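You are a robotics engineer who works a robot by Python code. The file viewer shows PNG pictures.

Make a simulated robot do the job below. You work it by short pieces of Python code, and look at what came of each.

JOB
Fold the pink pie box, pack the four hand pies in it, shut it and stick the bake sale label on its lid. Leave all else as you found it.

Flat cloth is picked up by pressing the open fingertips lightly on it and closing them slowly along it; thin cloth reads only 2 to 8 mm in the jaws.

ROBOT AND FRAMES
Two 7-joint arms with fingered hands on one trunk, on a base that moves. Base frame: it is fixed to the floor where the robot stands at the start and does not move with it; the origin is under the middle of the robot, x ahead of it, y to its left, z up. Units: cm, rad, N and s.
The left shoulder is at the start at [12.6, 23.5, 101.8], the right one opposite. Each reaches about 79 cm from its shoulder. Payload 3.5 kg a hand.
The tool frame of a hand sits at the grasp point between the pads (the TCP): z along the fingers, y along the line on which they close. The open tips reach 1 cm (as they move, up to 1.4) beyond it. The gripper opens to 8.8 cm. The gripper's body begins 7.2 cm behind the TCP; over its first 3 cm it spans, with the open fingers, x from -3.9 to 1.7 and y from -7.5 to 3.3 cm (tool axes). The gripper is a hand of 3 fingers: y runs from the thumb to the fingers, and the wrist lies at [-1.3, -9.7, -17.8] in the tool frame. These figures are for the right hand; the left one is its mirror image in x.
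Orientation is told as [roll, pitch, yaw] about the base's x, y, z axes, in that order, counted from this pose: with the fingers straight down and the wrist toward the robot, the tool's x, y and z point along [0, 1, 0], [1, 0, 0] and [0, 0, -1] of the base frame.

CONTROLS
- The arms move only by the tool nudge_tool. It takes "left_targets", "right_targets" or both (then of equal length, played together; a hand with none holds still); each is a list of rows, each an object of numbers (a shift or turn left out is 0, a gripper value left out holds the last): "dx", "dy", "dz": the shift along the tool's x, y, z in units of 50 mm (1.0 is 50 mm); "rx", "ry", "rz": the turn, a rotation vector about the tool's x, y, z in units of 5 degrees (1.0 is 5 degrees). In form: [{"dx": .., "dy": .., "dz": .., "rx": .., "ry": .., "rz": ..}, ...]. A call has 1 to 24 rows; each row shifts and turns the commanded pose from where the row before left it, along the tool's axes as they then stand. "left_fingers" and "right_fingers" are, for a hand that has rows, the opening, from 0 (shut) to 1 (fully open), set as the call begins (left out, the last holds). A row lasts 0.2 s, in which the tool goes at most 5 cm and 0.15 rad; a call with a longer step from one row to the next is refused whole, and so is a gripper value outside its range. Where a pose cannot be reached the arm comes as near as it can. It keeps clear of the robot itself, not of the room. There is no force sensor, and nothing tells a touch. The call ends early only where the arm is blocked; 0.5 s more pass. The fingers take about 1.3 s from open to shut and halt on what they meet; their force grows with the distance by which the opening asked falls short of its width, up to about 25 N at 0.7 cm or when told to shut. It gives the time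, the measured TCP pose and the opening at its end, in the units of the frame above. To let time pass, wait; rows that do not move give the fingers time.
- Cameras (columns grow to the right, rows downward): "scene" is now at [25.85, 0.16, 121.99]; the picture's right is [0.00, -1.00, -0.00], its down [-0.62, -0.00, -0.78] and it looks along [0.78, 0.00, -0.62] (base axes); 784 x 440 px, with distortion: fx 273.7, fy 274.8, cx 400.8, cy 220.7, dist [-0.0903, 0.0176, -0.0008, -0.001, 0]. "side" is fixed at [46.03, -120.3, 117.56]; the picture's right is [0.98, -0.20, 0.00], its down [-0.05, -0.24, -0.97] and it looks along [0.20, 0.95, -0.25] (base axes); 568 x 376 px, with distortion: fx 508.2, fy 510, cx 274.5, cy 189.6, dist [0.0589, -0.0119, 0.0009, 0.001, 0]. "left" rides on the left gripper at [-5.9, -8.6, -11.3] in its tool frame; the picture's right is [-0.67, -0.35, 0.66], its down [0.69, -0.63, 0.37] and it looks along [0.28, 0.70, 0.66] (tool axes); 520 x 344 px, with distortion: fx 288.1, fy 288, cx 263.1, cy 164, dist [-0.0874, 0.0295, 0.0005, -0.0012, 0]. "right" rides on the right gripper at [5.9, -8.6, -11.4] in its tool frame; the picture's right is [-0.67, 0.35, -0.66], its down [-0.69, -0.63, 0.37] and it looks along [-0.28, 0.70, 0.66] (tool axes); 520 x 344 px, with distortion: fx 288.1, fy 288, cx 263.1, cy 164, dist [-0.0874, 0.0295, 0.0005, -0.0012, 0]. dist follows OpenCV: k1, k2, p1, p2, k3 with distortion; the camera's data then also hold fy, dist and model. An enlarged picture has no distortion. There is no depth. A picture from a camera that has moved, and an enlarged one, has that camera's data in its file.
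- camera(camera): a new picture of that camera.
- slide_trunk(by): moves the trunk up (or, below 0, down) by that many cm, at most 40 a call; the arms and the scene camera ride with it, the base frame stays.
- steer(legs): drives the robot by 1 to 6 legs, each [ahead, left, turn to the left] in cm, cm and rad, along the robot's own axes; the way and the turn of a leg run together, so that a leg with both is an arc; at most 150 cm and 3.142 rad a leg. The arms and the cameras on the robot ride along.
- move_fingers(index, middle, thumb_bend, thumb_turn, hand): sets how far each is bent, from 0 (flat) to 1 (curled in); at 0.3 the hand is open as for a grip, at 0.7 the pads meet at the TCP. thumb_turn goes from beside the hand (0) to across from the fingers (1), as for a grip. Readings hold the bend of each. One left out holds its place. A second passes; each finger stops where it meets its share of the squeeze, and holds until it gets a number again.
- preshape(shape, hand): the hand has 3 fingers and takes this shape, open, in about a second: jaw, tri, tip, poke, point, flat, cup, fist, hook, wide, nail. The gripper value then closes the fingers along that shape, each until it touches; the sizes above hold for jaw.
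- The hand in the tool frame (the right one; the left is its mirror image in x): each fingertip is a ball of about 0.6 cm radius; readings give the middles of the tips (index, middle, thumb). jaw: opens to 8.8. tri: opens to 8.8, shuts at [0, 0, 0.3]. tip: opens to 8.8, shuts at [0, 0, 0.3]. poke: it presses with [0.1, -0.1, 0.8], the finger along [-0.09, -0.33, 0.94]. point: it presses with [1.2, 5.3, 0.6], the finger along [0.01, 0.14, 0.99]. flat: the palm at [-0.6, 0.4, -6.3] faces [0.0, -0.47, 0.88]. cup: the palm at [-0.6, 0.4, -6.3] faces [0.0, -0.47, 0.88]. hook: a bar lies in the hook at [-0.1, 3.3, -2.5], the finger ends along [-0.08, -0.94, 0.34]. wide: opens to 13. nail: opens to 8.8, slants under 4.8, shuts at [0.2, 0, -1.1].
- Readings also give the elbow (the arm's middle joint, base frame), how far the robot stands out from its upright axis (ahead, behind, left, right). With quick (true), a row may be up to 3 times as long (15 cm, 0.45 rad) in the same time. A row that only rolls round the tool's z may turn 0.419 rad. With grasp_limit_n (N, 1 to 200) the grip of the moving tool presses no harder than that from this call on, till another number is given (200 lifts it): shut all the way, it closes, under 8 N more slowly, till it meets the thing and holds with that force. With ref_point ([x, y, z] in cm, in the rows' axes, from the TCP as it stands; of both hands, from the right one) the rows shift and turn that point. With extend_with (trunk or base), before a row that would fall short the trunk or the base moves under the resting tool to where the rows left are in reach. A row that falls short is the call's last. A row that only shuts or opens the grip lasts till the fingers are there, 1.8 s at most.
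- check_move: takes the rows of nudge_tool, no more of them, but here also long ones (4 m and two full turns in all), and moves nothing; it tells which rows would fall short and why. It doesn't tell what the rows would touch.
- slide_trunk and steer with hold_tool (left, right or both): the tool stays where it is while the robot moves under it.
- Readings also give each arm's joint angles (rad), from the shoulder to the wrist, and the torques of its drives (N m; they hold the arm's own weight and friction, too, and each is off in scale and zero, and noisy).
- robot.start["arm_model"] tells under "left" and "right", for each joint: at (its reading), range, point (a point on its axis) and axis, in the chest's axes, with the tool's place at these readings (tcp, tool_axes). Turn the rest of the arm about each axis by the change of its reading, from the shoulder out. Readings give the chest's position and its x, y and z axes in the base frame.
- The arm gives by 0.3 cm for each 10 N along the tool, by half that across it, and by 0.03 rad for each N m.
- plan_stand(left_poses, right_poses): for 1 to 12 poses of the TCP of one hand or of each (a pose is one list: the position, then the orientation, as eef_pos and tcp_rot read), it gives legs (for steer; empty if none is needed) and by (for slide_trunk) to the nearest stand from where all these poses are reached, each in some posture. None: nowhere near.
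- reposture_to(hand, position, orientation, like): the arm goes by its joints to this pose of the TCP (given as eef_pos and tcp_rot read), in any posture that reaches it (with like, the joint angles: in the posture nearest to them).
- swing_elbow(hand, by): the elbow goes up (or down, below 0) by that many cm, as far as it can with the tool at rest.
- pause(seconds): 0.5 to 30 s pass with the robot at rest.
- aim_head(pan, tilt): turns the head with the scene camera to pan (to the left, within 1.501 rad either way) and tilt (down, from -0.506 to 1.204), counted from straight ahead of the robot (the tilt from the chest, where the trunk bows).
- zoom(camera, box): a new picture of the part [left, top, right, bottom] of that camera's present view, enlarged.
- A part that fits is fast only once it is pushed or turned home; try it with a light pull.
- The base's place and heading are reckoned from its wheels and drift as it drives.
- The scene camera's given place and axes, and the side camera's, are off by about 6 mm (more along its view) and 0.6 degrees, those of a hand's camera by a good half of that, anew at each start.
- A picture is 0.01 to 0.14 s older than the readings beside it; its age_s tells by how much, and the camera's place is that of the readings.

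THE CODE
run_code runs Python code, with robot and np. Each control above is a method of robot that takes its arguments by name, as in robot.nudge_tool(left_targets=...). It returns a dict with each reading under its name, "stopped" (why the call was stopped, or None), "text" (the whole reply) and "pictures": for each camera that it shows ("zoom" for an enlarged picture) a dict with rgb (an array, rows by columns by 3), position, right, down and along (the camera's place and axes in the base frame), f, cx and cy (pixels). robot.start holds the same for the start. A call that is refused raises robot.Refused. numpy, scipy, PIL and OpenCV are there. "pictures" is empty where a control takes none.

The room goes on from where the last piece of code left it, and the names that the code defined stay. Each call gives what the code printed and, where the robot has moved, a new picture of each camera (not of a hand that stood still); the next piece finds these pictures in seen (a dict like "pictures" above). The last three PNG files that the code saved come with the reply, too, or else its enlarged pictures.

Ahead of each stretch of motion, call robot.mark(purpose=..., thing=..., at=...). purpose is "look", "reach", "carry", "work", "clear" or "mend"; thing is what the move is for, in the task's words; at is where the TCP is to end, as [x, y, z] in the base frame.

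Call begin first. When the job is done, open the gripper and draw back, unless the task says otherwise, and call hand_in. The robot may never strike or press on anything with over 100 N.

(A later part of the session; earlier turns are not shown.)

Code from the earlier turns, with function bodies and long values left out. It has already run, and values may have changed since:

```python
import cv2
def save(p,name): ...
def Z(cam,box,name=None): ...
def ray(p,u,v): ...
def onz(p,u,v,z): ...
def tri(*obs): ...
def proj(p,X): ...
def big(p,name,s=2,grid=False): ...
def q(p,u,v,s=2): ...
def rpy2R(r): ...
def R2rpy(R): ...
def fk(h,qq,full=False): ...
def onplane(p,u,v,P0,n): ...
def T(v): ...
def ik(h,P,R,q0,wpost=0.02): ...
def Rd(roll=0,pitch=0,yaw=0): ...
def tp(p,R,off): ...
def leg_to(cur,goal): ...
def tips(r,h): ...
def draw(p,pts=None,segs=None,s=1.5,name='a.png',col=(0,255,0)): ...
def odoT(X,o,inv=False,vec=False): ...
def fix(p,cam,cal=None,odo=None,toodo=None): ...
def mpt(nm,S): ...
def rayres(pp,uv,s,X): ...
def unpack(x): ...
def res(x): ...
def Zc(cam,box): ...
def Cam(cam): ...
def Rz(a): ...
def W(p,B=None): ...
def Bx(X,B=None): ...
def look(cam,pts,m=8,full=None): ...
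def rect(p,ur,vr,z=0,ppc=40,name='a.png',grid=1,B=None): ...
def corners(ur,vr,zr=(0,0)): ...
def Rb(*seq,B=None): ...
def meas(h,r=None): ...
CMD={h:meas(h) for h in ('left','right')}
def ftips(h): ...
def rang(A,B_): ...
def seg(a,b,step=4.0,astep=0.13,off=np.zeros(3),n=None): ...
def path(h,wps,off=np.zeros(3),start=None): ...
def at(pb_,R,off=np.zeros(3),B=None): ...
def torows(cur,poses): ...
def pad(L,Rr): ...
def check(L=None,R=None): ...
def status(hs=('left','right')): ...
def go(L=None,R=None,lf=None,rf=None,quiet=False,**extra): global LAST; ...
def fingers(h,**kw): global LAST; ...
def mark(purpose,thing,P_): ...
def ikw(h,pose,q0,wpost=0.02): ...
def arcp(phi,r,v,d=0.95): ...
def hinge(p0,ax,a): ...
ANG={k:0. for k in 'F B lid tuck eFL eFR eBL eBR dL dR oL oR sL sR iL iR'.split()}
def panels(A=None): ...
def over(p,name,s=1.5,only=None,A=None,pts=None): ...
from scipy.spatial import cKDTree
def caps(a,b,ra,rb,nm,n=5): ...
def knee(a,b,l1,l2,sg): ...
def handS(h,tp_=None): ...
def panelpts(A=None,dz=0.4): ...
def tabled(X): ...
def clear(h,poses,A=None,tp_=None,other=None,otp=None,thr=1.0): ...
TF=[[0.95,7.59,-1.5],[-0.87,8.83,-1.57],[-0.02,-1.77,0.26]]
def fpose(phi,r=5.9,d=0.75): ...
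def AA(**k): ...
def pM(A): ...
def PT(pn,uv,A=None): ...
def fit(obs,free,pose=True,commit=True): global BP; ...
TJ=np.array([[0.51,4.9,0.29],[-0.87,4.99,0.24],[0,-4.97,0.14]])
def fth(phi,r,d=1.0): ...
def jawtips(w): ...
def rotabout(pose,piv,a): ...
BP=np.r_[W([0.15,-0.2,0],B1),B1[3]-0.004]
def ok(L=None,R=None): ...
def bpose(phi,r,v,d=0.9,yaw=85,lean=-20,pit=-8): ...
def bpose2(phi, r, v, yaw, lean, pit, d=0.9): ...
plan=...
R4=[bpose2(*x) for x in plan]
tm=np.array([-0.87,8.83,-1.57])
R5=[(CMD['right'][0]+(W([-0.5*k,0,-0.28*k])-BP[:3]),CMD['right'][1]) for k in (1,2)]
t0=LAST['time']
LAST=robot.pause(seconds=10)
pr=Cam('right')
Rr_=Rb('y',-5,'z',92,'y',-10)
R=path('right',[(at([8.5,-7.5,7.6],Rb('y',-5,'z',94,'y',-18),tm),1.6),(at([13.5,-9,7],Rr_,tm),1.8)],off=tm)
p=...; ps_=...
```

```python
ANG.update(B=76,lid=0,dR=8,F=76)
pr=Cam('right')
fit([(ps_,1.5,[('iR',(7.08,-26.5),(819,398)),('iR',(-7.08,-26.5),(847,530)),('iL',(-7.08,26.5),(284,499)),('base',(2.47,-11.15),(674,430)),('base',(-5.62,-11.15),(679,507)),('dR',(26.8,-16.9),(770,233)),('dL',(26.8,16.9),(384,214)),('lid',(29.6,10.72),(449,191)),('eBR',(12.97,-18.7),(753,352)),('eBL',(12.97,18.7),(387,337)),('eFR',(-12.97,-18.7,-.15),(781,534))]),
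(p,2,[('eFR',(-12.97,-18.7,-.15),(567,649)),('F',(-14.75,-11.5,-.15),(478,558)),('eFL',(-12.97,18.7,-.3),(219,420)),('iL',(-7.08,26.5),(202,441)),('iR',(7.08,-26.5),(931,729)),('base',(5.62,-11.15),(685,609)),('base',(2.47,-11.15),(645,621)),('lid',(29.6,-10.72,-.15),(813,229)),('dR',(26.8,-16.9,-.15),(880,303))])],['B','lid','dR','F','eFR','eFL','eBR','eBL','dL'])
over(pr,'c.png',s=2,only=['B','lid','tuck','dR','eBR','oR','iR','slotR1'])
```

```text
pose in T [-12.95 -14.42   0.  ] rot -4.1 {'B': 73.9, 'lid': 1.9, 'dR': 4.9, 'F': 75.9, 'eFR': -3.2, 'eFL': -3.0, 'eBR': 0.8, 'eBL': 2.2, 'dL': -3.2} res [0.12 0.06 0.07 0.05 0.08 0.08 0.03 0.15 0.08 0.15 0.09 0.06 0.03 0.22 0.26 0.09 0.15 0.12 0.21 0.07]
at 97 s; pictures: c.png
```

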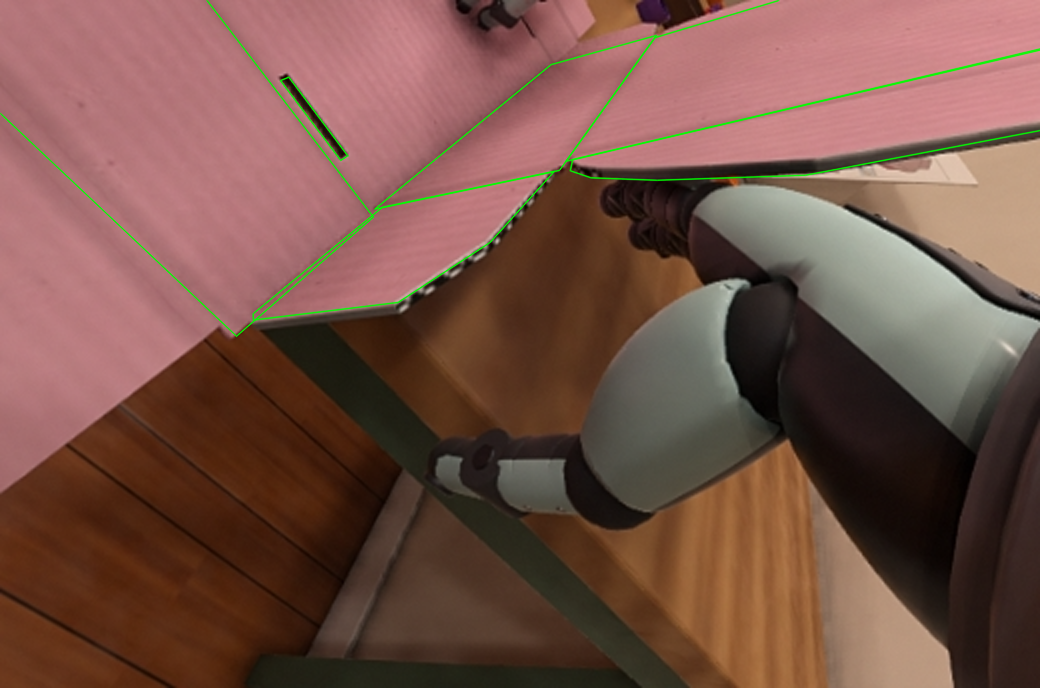

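```python
def poly(pn):
    return panels({k:0. for k in ANG})[pn][:,:2].astype(np.float32)
def touch(h,R,off,pn,uv,A,tp_=None,parts=('index','middle','thumb'),side=-1,extra=0.0):
    """pose with the tool point off near the flat point uv of panel pn, backed off along the normal till the hand just touches the outer (side -1) or inner (+1) face"""
    M=pM(A)[pn]; S,rad,nm=handS(h,tp_); m=np.isin(nm,parts); S=S[m];rad=rad[m]; pg=poly(pn)
    face=-0.3 if side<0 else 0.0
    n=Rz(BP[3])@M[:3,2]*side; P_=W((M@np.r_[uv[0],uv[1],face,1])[:3])-R@np.array(off)
    X=(Bx(P_+S@R.T)-M[:3,3])@M[:3,:3]; need=-9
    for x,r_ in zip(X,rad):
        dd=-cv2.pointPolygonTest(pg,(float(x[0]),float(x[1])),True)
        if dd<r_:
            rr=r_ if dd<=0 else np.sqrt(r_*r_-dd*dd); need=max(need,rr-(x[2]-face)*side)
    return (P_+n*(need+extra),R)
tm=ftips('right')[1].copy(); ti=ftips('right')[0].copy(); print(ftips('right'))
A0=AA(B=70,eBR=0)
thsB=[0,20,40,60,80,98,114,127,137]
def RE(yaw): return Rb('y',8,'z',yaw)
EB=[];AB=[]
for t in thsB:
    A=dict(A0); A['eBR']=t; A['B']=np.interp(t,[0,60,100,137],[72,73,69,64]); AB.append(A)
    EB.append(touch('right',RE(np.interp(t,[0,90,137],[98,88,72])),ti,'eBR',(10.3,-11.5-np.interp(t,[0,60,137],[5.6,6,6.2])),A))
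pre=touch('right',RE(98),ti,'eBR',(10.3,-17.1),AB[0],extra=1.0)
R=path('right',[(at([14,-14,5.5],Rb('y',2,'z',96),tm),3),(pre,2.5)],off=tm)
clear('right',R,A=AB[0],thr=0.8); print('arc'); clear('right',EB,A=AB,thr=0.8)
print(np.array([Bx(P_+R_@tm) for P_,R_ in EB]).round(1))
ok(R=R+EB)
```

```text
[[ 0.91  8.09 -2.1 ]
 [-0.89  8.91 -1.69]
 [ 0.33 -1.79  0.24]]
  right 0 {'index/dR': 0.76}
arc
  right 0 {'index/eBR': 0.3}
  right 1 {'index/eBR': 0.28}
  right 2 {'index/eBR': 0.31}
  right 3 {'index/eBR': 0.32, 'middle/eBR': 0.54}
  right 4 {'middle/eBR': 0.31, 'index/eBR': 0.7}
  right 5 {'middle/eBR': 0.32}
  right 6 {'middle/eBR': 0.3}
  right 7 {'middle/eBR': 0.32}
  right 8 {'middle/eBR': 0.31}
[[ 11.7 -16.1   1.5]
 [  9.3 -16.3   2.3]
 [  7.2 -15.7   3. ]
 [  5.6 -14.5   3.4]
 [  4.9 -13.1   3.9]
 [  4.6 -11.8   4.2]
 [  4.6 -10.5   4.5]
 [  4.9  -9.3   4.5]
 [  5.3  -8.5   4.5]]
check n=13: every row is in reach
at 97 s; pictures: scene, side
```

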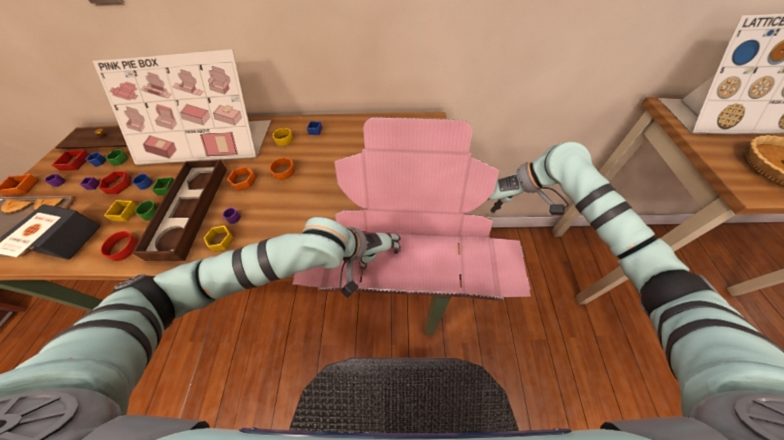

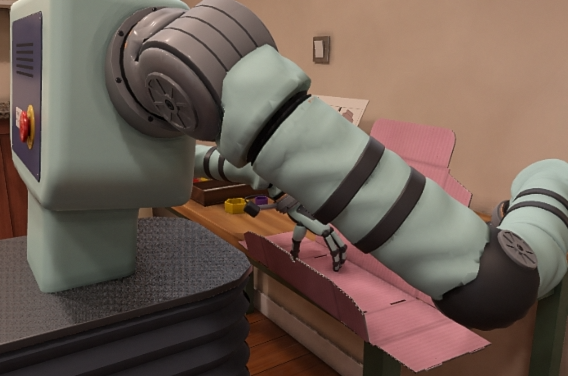

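```python
mark('work','pink pie box ear',EB[-1][0])
go(R=R+EB)
ps_=look('scene',corners((-10,14),(-22,8),(0,9))); over(ps_,'a.png',A=AB[-1])
pr=Cam('right'); over(pr,'c.png',s=2,A=AB[-1],only=['B','eBR','oR','iR','slotR1'])
```

```text
t 100.4
left tcp [0.37 7.3  0.97] err [ 0.08 -0.38  0.61] [-0.2 -0.2  0.1] w 7.04 bend [0.39, 0.38, 0.37, 0.99]
   tips [[2.32, 3.71, 0.73], [3.54, 4.52, 0.9], [-2.07, 10.94, 0.66]] tq [3.25, 5.92, 0.29, -2.16, -0.17, -0.98, -0.02] q [0.7, 0.73, -1.01, 2.02, 0.89, -1.18, 0.62] elb [-19.  41.  19.]
right tcp [  1.69 -16.83   4.11] err [-0.01 -0.03  0.02] [-0.  -0.2 -0.6] w 8.91 bend [0.0, 0.03, 0.66, 1.0]
   tips [[3.34, -8.53, 5.14], [5.61, -8.99, 4.27], [0.6, -18.52, 4.12]] tq [5.38, 5.89, 4.39, 2.42, 0.16, 0.38, -0.03] q [0.53, 0.92, -0.58, 1.99, 1.59, -1.45, 0.04] elb [-19. -44.  21.]
at 101 s; pictures: scene, right, side, a.png, c.png
```

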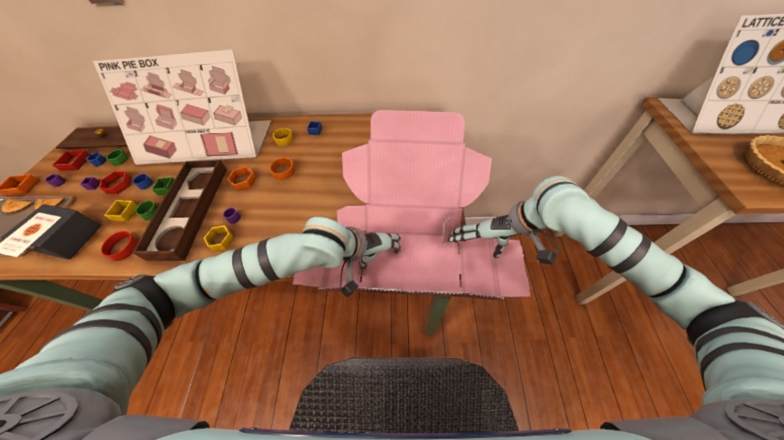

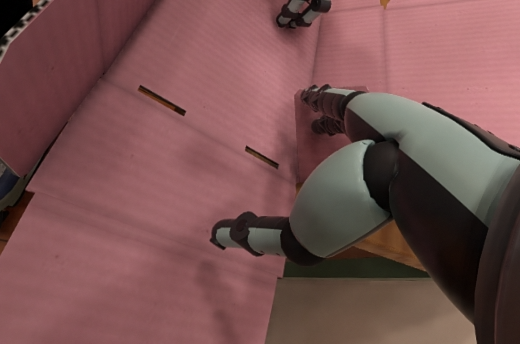

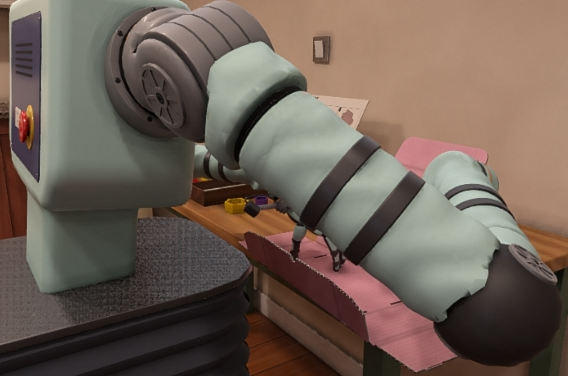

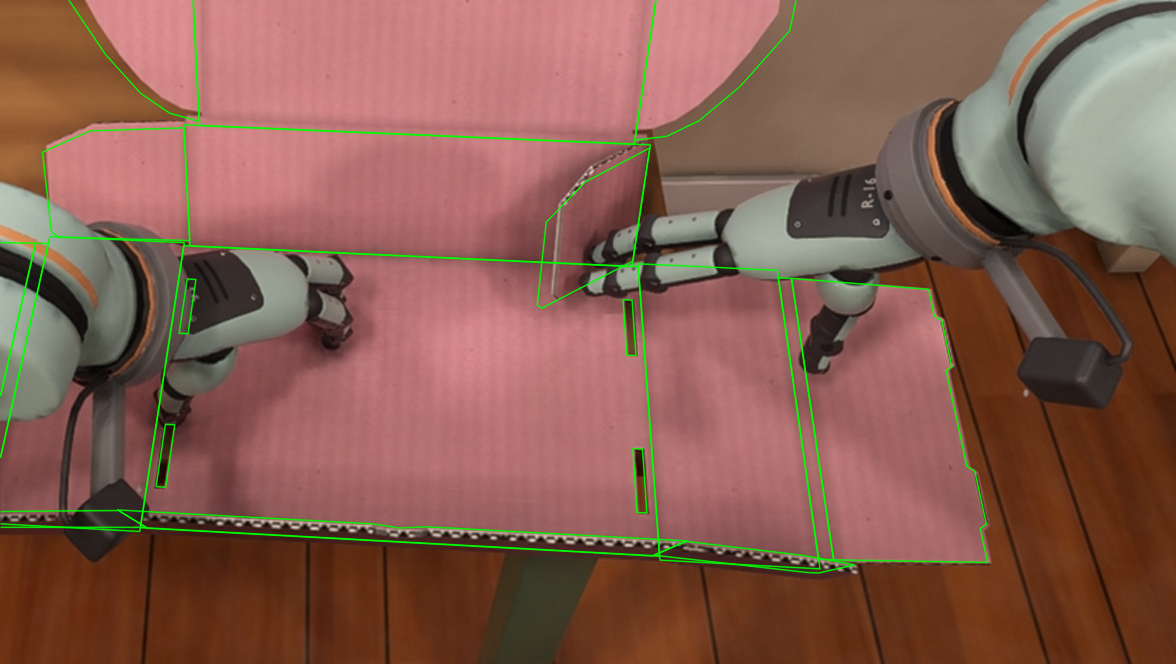

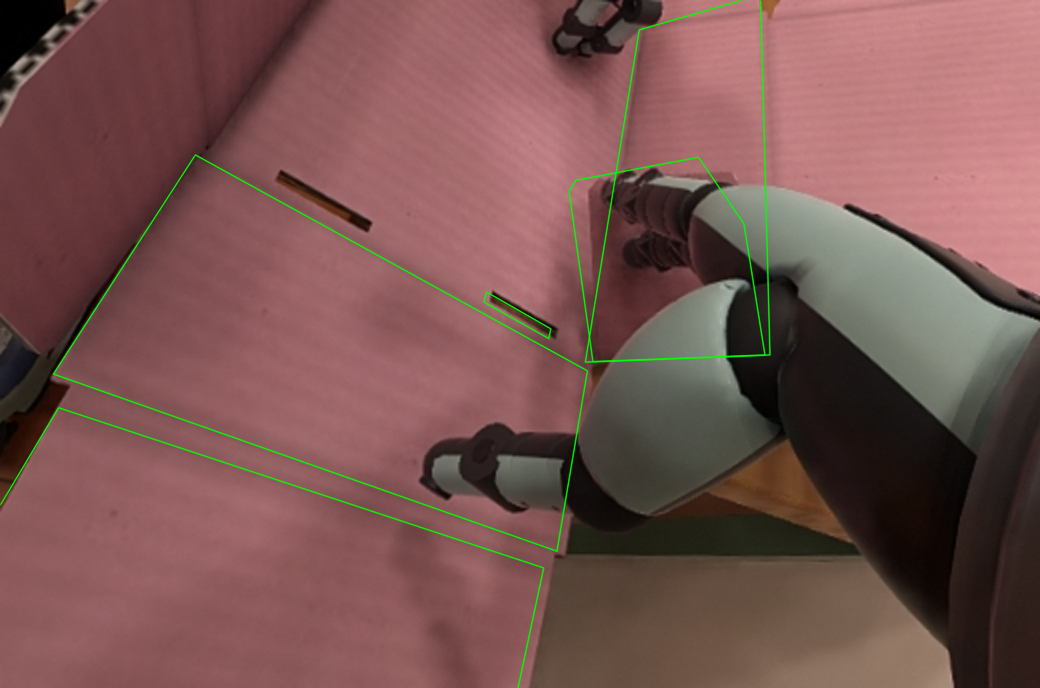

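```python
ANG.update(B=62,eBR=76)
Pn,Rn=CMD['right']; dv=W([-0.1,0.7,0])-BP[:3]
Rx=[(Pn+dv,Rn)]*4
thsF=[-3,18,38,58,78,97,114,128,140]
EF=[];AF=[]
for t in thsF:
    A=AA(eFR=t,F=np.interp(t,[0,50,100,140],[76,78,75,70])); AF.append(A)
    EF.append(touch('right',RE(np.interp(t,[0,90,140],[76,90,104])),tm,'eFR',(-10.6,-11.5-np.interp(t,[0,60,140],[5.7,6,6.2])),A))
pre=touch('right',RE(76),tm,'eFR',(-10.6,-17.2),AF[0],extra=1.0)
R=path('right',[(at([4.3,-14,4.8],RE(76),tm),2.6),(at([0,-20.5,5],RE(80),tm),3.8),(at([-7,-21.3,4],RE(78),tm),3.6),(at([-10.8,-20,3],RE(76),tm),3),(pre,2.5)],off=tm,start=Rx[-1])
clear('right',R,A=AF[0],thr=0.8); print('arc'); clear('right',EF,A=AF,thr=0.8)
print(np.array([Bx(P_+R_@tm) for P_,R_ in EF]).round(1))
ok(R=Rx+R+EF)
```

```text
right 0 {'middle/eBR': -0.17}
  right 1 {'middle/eBR': -0.39, 'index/eBR': 0.31}
  right 2 {'index/eBR': 0.41}
arc
  right 0 {'middle/eFR': 0.3}
  right 1 {'middle/eFR': 0.3}
  right 2 {'middle/eFR': 0.31}
  right 3 {'middle/eFR': 0.31}
  right 4 {'middle/eFR': 0.31}
  right 5 {'middle/eFR': 0.3, 'index/eFR': 0.43}
  right 6 {'index/eFR': 0.31, 'middle/eFR': 0.56}
  right 7 {'index/eFR': 0.31}
  right 8 {'index/eFR': 0.32}
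[[-10.  -17.1   2.5]
 [ -7.4 -17.3   3.1]
 [ -5.3 -16.6   3.6]
 [ -3.6 -15.2   3.9]
 [ -2.7 -13.3   4.3]
 [ -2.5 -11.2   4.4]
 [ -2.8  -9.7   4.6]
 [ -3.4  -8.5   4.6]
 [ -4.   -7.6   4.5]]
check n=26: every row is in reach
at 101 s; pictures: scene, side
```

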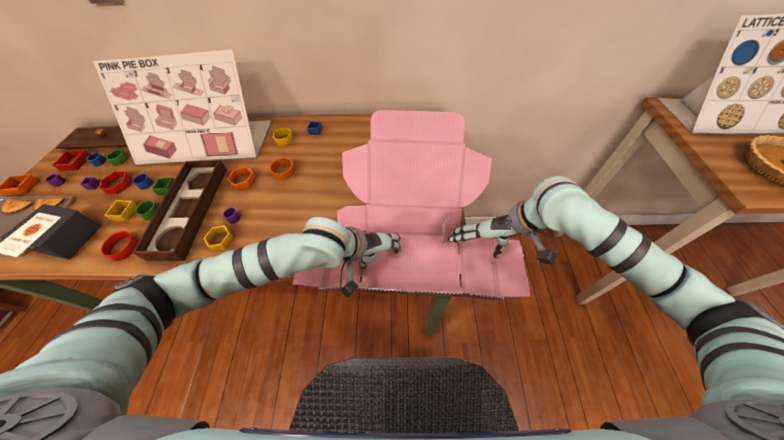

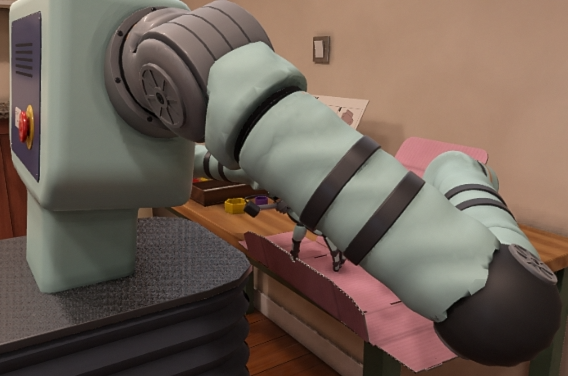

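```python
EF.append((EF[-1][0]+W([-0.3,0.4,0])-BP[:3],EF[-1][1]))
mark('work','pink pie box ear',EF[-1][0])
go(R=Rx+R+EF)
ps_=look('scene',corners((-12,14),(-22,8),(0,9))); over(ps_,'a.png',A=AF[-1])
pr=Cam('right'); over(pr,'c.png',s=2,A=AF[-1],only=['B','eBR','F','eFR','oR','iR','slotR1'])
```

```text
t 107.1
left tcp [0.4  7.32 0.96] err [ 0.1  -0.35  0.6 ] [ 0.  -0.1  0.2] w 7.12 bend [0.38, 0.38, 0.37, 0.99]
   tips [[2.35, 3.74, 0.7], [3.57, 4.55, 0.87], [-2.05, 10.96, 0.67]] tq [3.28, 5.79, -0.1, -2.04, 0.05, -0.94, -0.04] q [0.7, 0.73, -1.01, 2.02, 0.89, -1.19, 0.62] elb [-19.  41.  19.]
right tcp [ -2.89 -16.3    3.96] err [ 0.08 -0.14 -0.1 ] [ 0.1  0.1 -0.4] w 10.01 bend [0.0, 0.0, 0.32, 1.0]
   tips [[-5.88, -8.36, 4.89], [-3.78, -6.62, 4.9], [-1.95, -19.21, 3.85]] tq [5.49, 5.74, 4.47, 2.83, 0.31, 0.32, -0.07] q [0.57, 0.93, -0.65, 2.0, 1.87, -1.6, -0.4] elb [-18. -44.  22.]
at 108 s; pictures: scene, right, side, a.png, c.png
```

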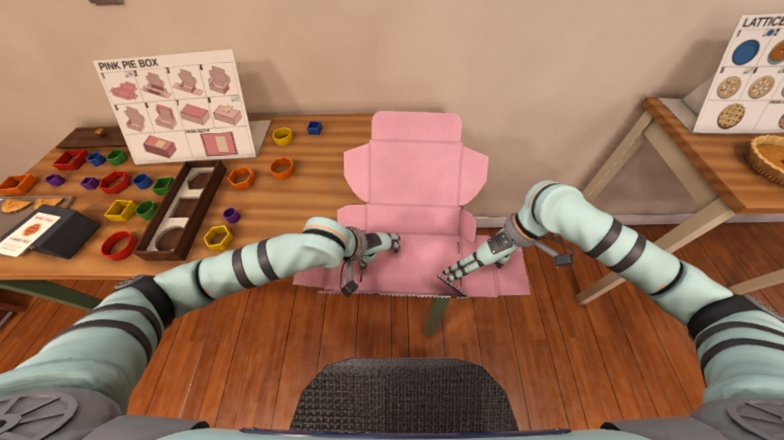

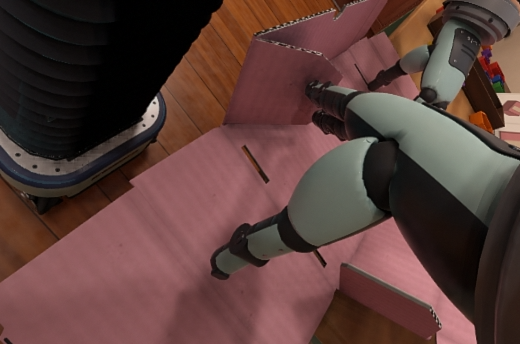

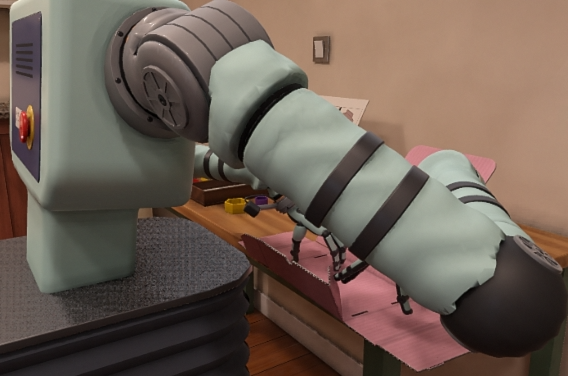

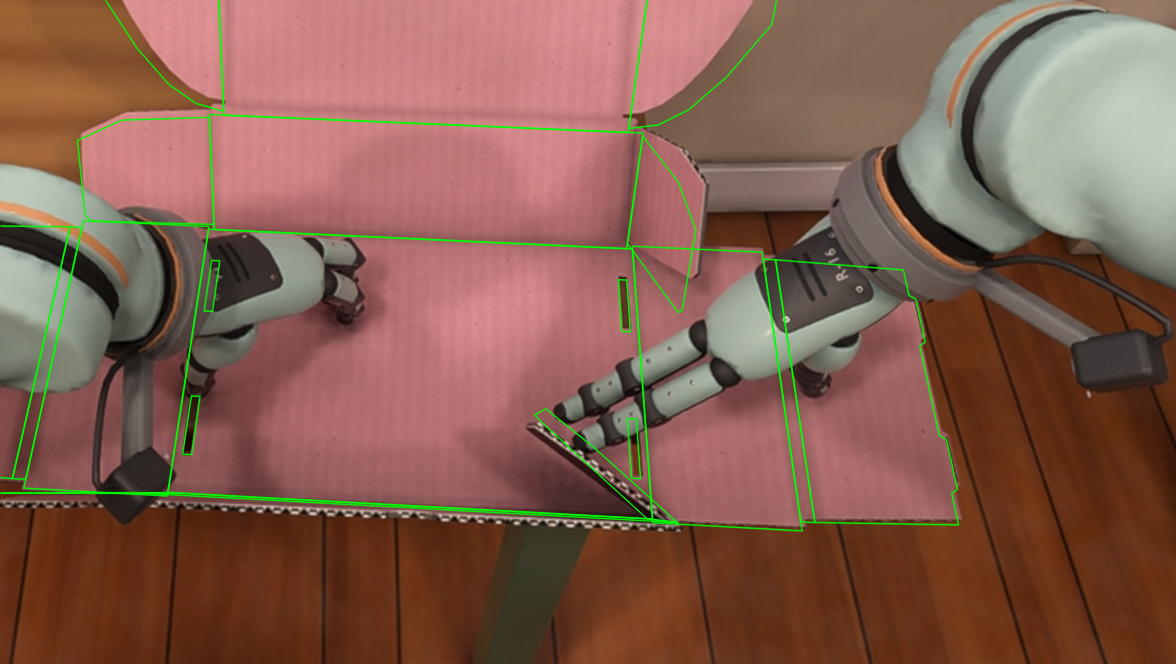

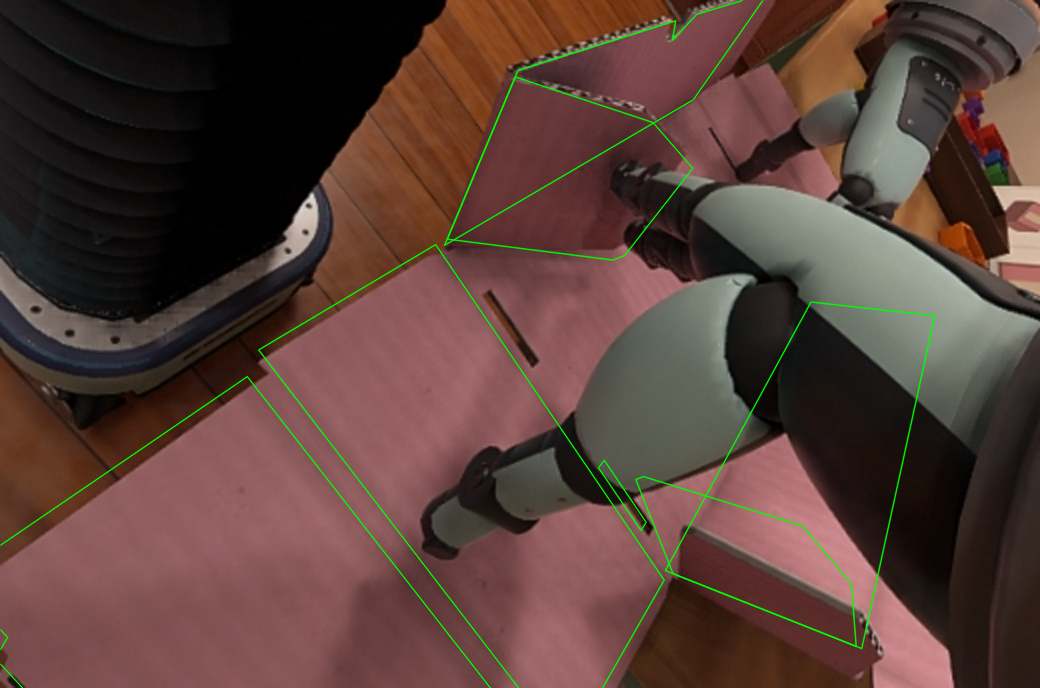

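```python
ANG.update(B=52,eBR=74,eFR=142,F=68)
pw=look('scene',corners((-12,34),(-29,29),(0,24)))
fit([(ps_,1.5,[('iR',(7.08,-26.5),(903,271)),('iR',(-7.08,-26.5),(957,521)),('base',(2.47,-11.15),(626,329)),('base',(-5.62,-11.15),(637,476)),('eBR',(12.97,-18.7,-.15),(707,183)),('eBR',(8.3,-18.7,-.15),(700,274)),('eBL',(12.97,18.7),(81,135)),('B',(14.72,11.5),(212,106)),('eFR',(-12.97,-18.7,-.15),(529,428)),('F',(-14.75,-11.5,-.15),(676,529)),('base',(-5.62,11.15),(187,453))]),
(pr,2,[('eBR',(8.3,-18.7,-.15),(684,528)),('eBR',(12.97,-18.7,-.15),(862,612)),('F',(-14.75,-11.5,-.15),(513,69)),('eFR',(-14.25,-16.2,-.15),(641,105)),('base',(-5.62,-11.15),(488,291)),('base',(-2.47,-11.15),(534,363))])],['B','F','eFR','eBR'])
over(pw,'a.png')
ANG.update(eFR=79,F=73)
def sp(s,z,p,yaw=90,u=0.5,off=None): return at([u,-11.82+s,z],Rb('y',-p,'z',yaw),tm if off is None else off)
def sarc(phi,r,d=0.9): f=np.radians(phi); return (-r*np.cos(f)-d*np.sin(f), r*np.sin(f)-d*np.cos(f))
R=path('right',[(sp(-2.5,4.8,-8,97,u=-2.2),2.8),(sp(-11,6,0,90,u=-1),4.3),(sp(-17,2,15,85,u=0),4),(sp(-16.8,-2.4,22,85,u=0.5),3),(sp(-12.3,-2.4,22,85),2.3)],off=tm)
R2=[sp(-12.1,-0.3,22,85),sp(-11,1.5,22,85),sp(-8.6,2.0,20,86),sp(*sarc(30,6.0),18,87)]
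phs=[45,60,74,86,93]; R2+=[sp(*sarc(f,np.interp(f,[45,90],[5.8,5.2])),np.interp(f,[45,90],[14,0]),90) for f in phs]
clear('right',R,thr=0.8); print('arc'); clear('right',R2,A=[AA(oR=f,sR=a,iR=a) for f,a in [(3,4),(9,7),(18,3),(30,0)]+[(f,0) for f in phs]],thr=0.6)
ok(R=R+R2)
```

```text
pose in T [-12.92 -14.39   0.  ] rot -3.8 {'B': 47.6, 'F': 68.8, 'eFR': 150.3, 'eBR': 70.8} res [0.25 0.02 0.08 0.09 0.03 0.07 0.18 0.09 0.09 0.12 0.07 0.1  0.21 0.08 0.07 0.17 0.14]
  right 0 {'index/eFR': -0.42, 'middle/eFR': 0.51}
  right 1 {'middle/eFR': -0.43, 'index/eFR': -0.0}
  right 2 {'middle/eFR': 0.26}
  right 12 {'middle/iR': 0.45, 'index/iR': 0.56}
arc
  right 0 {'middle/iR': 0.11, 'index/iR': 0.23}
  right 1 {'middle/iR': -0.18, 'index/iR': 0.29}
  right 2 {'middle/iR': -0.33, 'index/iR': -0.11}
  right 3 {'middle/oR': -0.32, 'middle/iR': -0.08, 'index/iR': 0.26, 'index/sR': 0.49, 'index/oR': 0.54}
  right 4 {'middle/oR': -0.35, 'middle/sR': 0.23, 'middle/iR': 0.52}
  right 5 {'middle/oR': -0.32, 'middle/sR': 0.54}
  right 6 {'middle/oR': -0.25}
  right 7 {'middle/oR': -0.16, 'index/eFR': 0.46}
  right 8 {'middle/oR': -0.11, 'index/eFR': 0.01}
check n=22: every row is in reach
at 108 s; pictures: scene, side, a.png
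```

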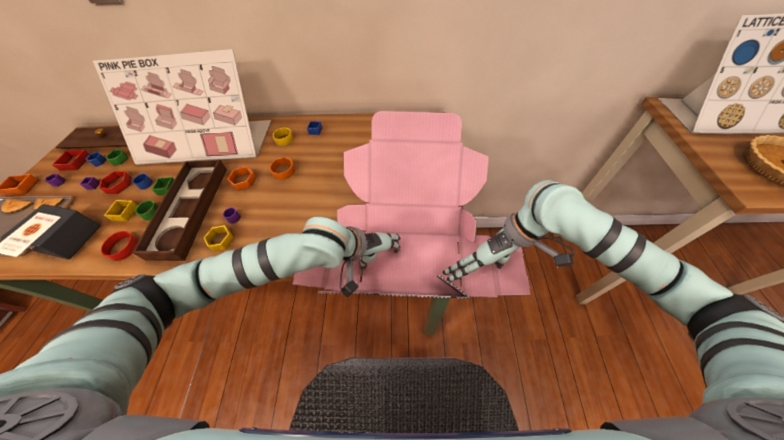

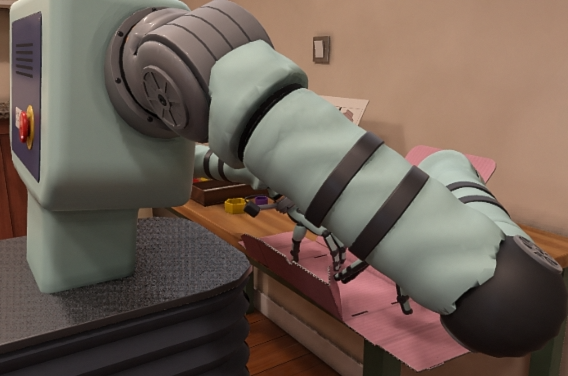

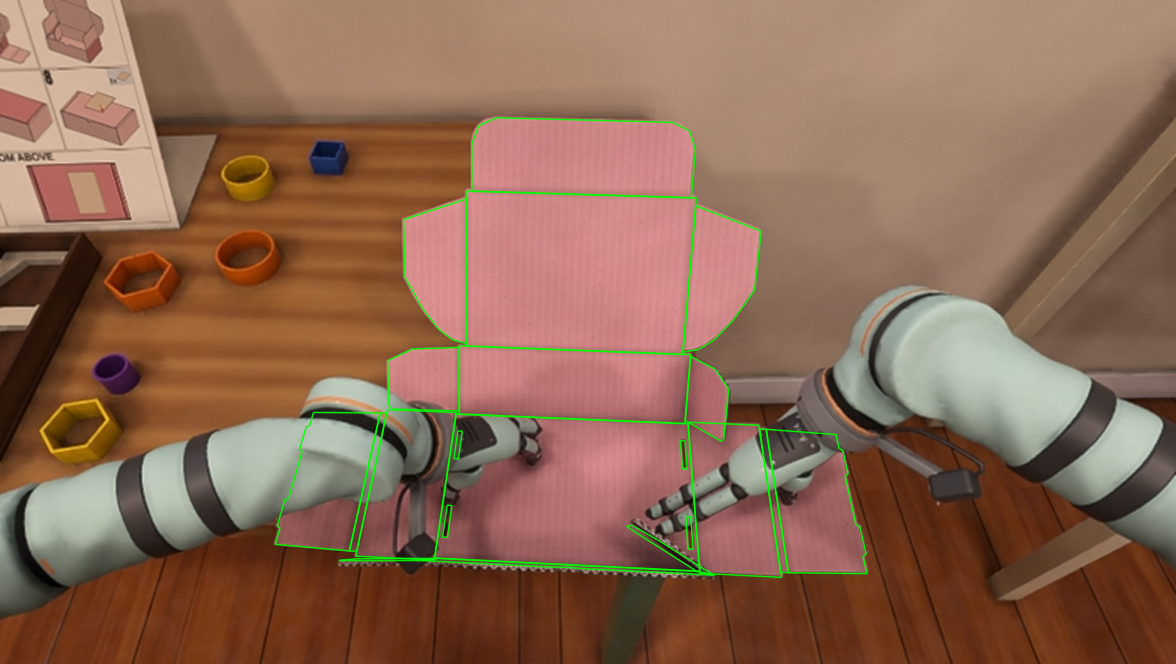

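```python
mark('work','pink pie box side wall',R2[-1][0])
go(R=R+R2)
A=AA(oR=90,eFR=90,eBR=90)
ps_=look('scene',corners((-12,14),(-22,8),(0,15))); over(ps_,'a.png',A=A)
pr=Cam('right'); over(pr,'c.png',s=2,A=A,only=['B','eBR','F','eFR','oR','iR'])
```

```text
t 112.6
left tcp [0.39 7.31 0.98] err [ 0.09 -0.33  0.62] [-0.2 -0.3  0.3] w 7.03 bend [0.38, 0.4, 0.38, 0.99]
   tips [[2.44, 3.74, 0.67], [3.49, 4.76, 0.95], [-2.04, 10.96, 0.66]] tq [3.8, 4.69, -0.1, -1.96, 0.09, -0.88, -0.01] q [0.7, 0.73, -1.01, 2.02, 0.89, -1.18, 0.62] elb [-19.  41.  19.]
right tcp [ -0.35 -21.42   3.59] err [ 0.04 -0.06  0.04] [-0.1 -0.1 -0.4] w 9.94 bend [0.01, 0.0, 0.32, 1.0]
   tips [[-1.29, -13.29, 5.72], [0.61, -12.19, 5.72], [-0.14, -24.42, 3.07]] tq [5.5, 5.98, 4.62, 2.61, 0.44, 0.67, 0.04] q [0.4, 1.01, -0.46, 1.9, 1.94, -1.43, -0.56] elb [-23. -47.  22.]
at 113 s; pictures: scene, right, side, a.png, c.png
```

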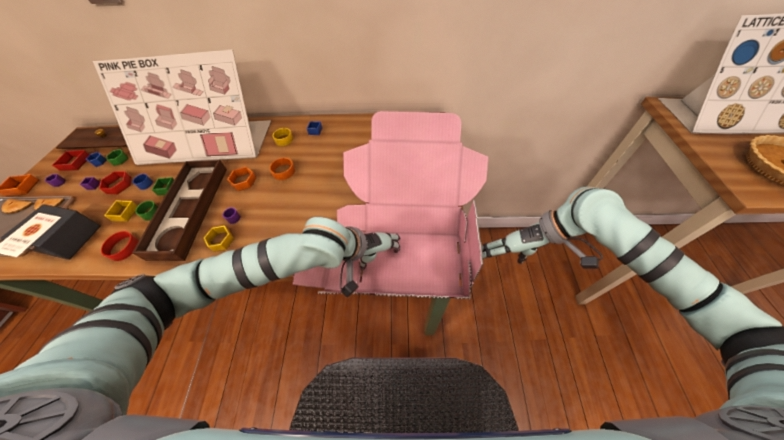

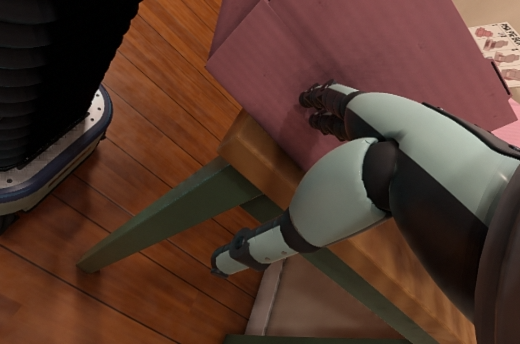

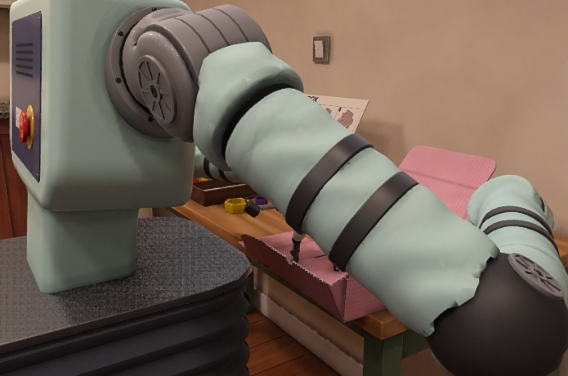

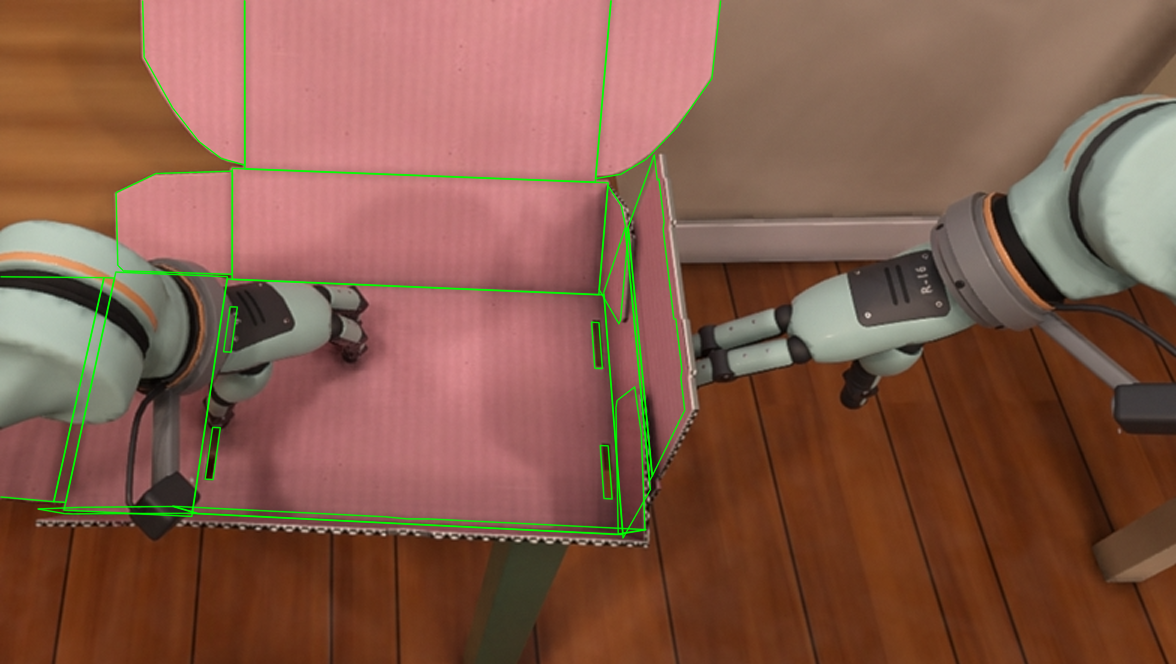

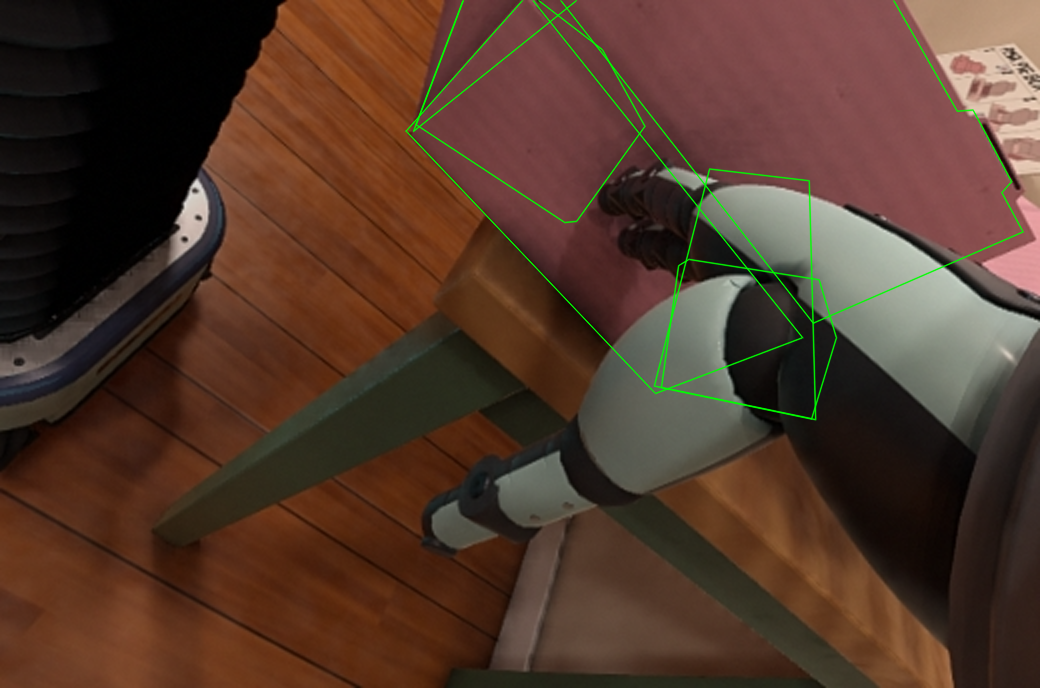

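```python
ANG.update(F=67,oR=54,eFR=84,eBR=72,B=46)
RHr=Rb('y',12,'z',8)
tJ=TJ.copy(); rel=tJ@(Rz(-BP[3])@RHr).T; print(rel)
hz=0.6-rel[:2,2].min()   # TCP height at contact
def thumbpose(phi,h):
    A=AA(F=phi); PP,PN=panelpts(A,dz=0.15); tr=cKDTree(PP[np.array(PN)=='F']); S,rad,nm=handS('right',TJ); m=np.array(nm)=='thumb'
    for u in np.arange(-12,0,0.05):
        X=np.array([u,-4.2,h])+S[m]@(Rz(-BP[3])@RHr).T
        if (tr.query(X)[0]-rad[m]).min()<0.3: return u
uf=thumbpose(89,hz); print(hz,uf,thumbpose(65,hz+2.2),thumbpose(80,hz+1))
u0=thumbpose(65,hz+2.2)-0.6
out=[sp(-3.5,4.2,0),sp(-7,3.5,0),sp(-11,5,0),sp(-14,9,0,85)]
R=out+path('right',[(at([-1,-30,14.5],Rb('y',4,'z',68)),4.5),(at([-3,-18,16],Rb('y',8,'z',38)),4.5),(at([u0,-6,11],RHr),4.5),(at([u0,-4.2,hz+2.2],RHr),3)],start=out[-1])
R2=path('right',[(at([uf-0.1,-4.2,hz+0.7],RHr),1.2),(at([uf,-4.2,hz-0.55],RHr),0.45)],start=R[-1])
clear('right',out,tp_=TF,thr=0.8); print('jaw'); clear('right',R[4:],tp_=TJ,thr=1.0); print('end'); clear('right',R2[-1:],A=AA(F=89),tp_=TJ,thr=1.0)
ok(R=R+R2); print(len(R))
```

```text
[[ 4.616  1.164 -1.302]
 [ 4.905 -0.189 -1.272]
 [-4.843 -0.681  0.896]]
1.9024300892198243 -6.649999999999924 -7.649999999999938 -6.799999999999926
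  right 0 {'middle/oR': -0.04, 'middle/sR': 0.38, 'index/iR': 0.42, 'middle/iR': 0.53, 'index/sR': 0.75}
jaw
  right 15 {'thumb/F': 0.98}
end
  right 0 {'index/base': -0.49, 'middle/base': -0.33, 'thumb/F': -0.08, 'index/table': -0.22}
check n=25: every row is in reach
20
at 113 s; pictures: scene, side
```

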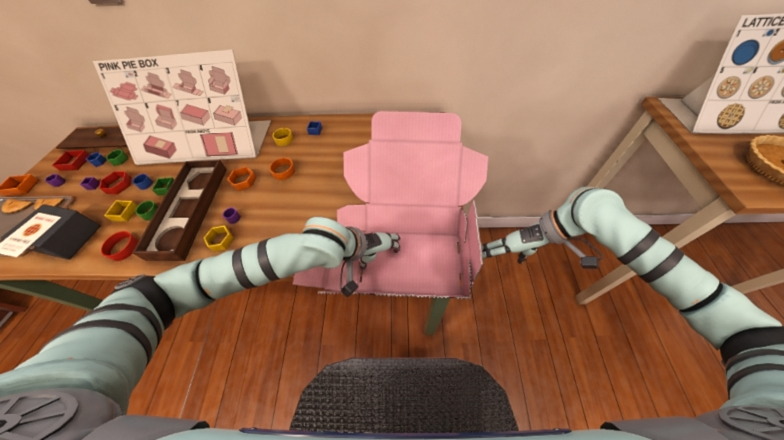

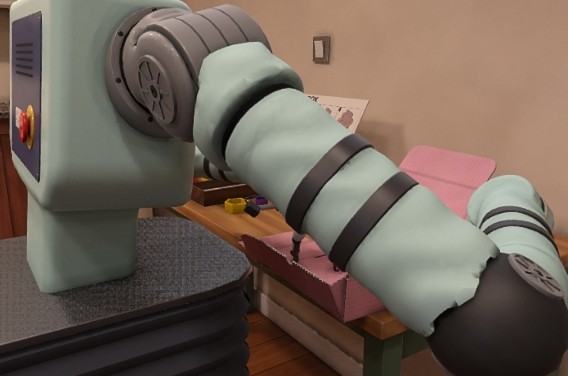

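```python
mark('reach','pink pie box',R2[-1][0])
go(R=R[:4],quiet=True)
go(R=R[4:]+R2,rf=1.0)
A=AA(F=89)
pl=Cam('left'); over(pl,'a.png',s=2.2,A=A,only=['B','eBR','F','eFR','oR','iR','base'])
pr=Cam('right'); over(pr,'b.png',s=2.2,A=A,only=['B','eBR','F','eFR','oR','iR','base'])
p=Zc('side',[230,170,460,340]); over(p,'c.png',s=2,A=A,only=['F','eFL','eFR','oR','iR','eBR'])
```

```text
t 119.4
left tcp [0.36 7.4  0.93] err [ 0.06 -0.25  0.57] [ 0.  -0.1  0.3] w 7.0 bend [0.38, 0.39, 0.38, 0.99]
   tips [[2.5, 3.82, 0.62], [3.57, 4.59, 0.82], [-1.91, 11.06, 0.63]] tq [3.28, 5.73, -0.41, -1.68, 0.19, -0.99, -0.03] q [0.7, 0.72, -1.01, 2.02, 0.89, -1.19, 0.63] elb [-19.  40.  19.]
right tcp [-6.53 -4.01  1.95] err [0.12 0.19 0.6 ] [ 0.1 -0.9 -0.3] w 7.85 bend [0.32, 0.32, 0.34, 0.97]
   tips [[-1.87, -2.91, 0.75], [-1.71, -4.27, 0.87], [-11.31, -4.65, 2.71]] tq [2.83, 2.77, 0.99, -0.12, 0.69, 0.23, -0.02] q [0.85, 0.63, -1.24, 2.2, 1.1, -2.04, 2.16] elb [-12. -35.  20.]
at 122 s; pictures: scene, right, side, a.png, b.png, c.png
```

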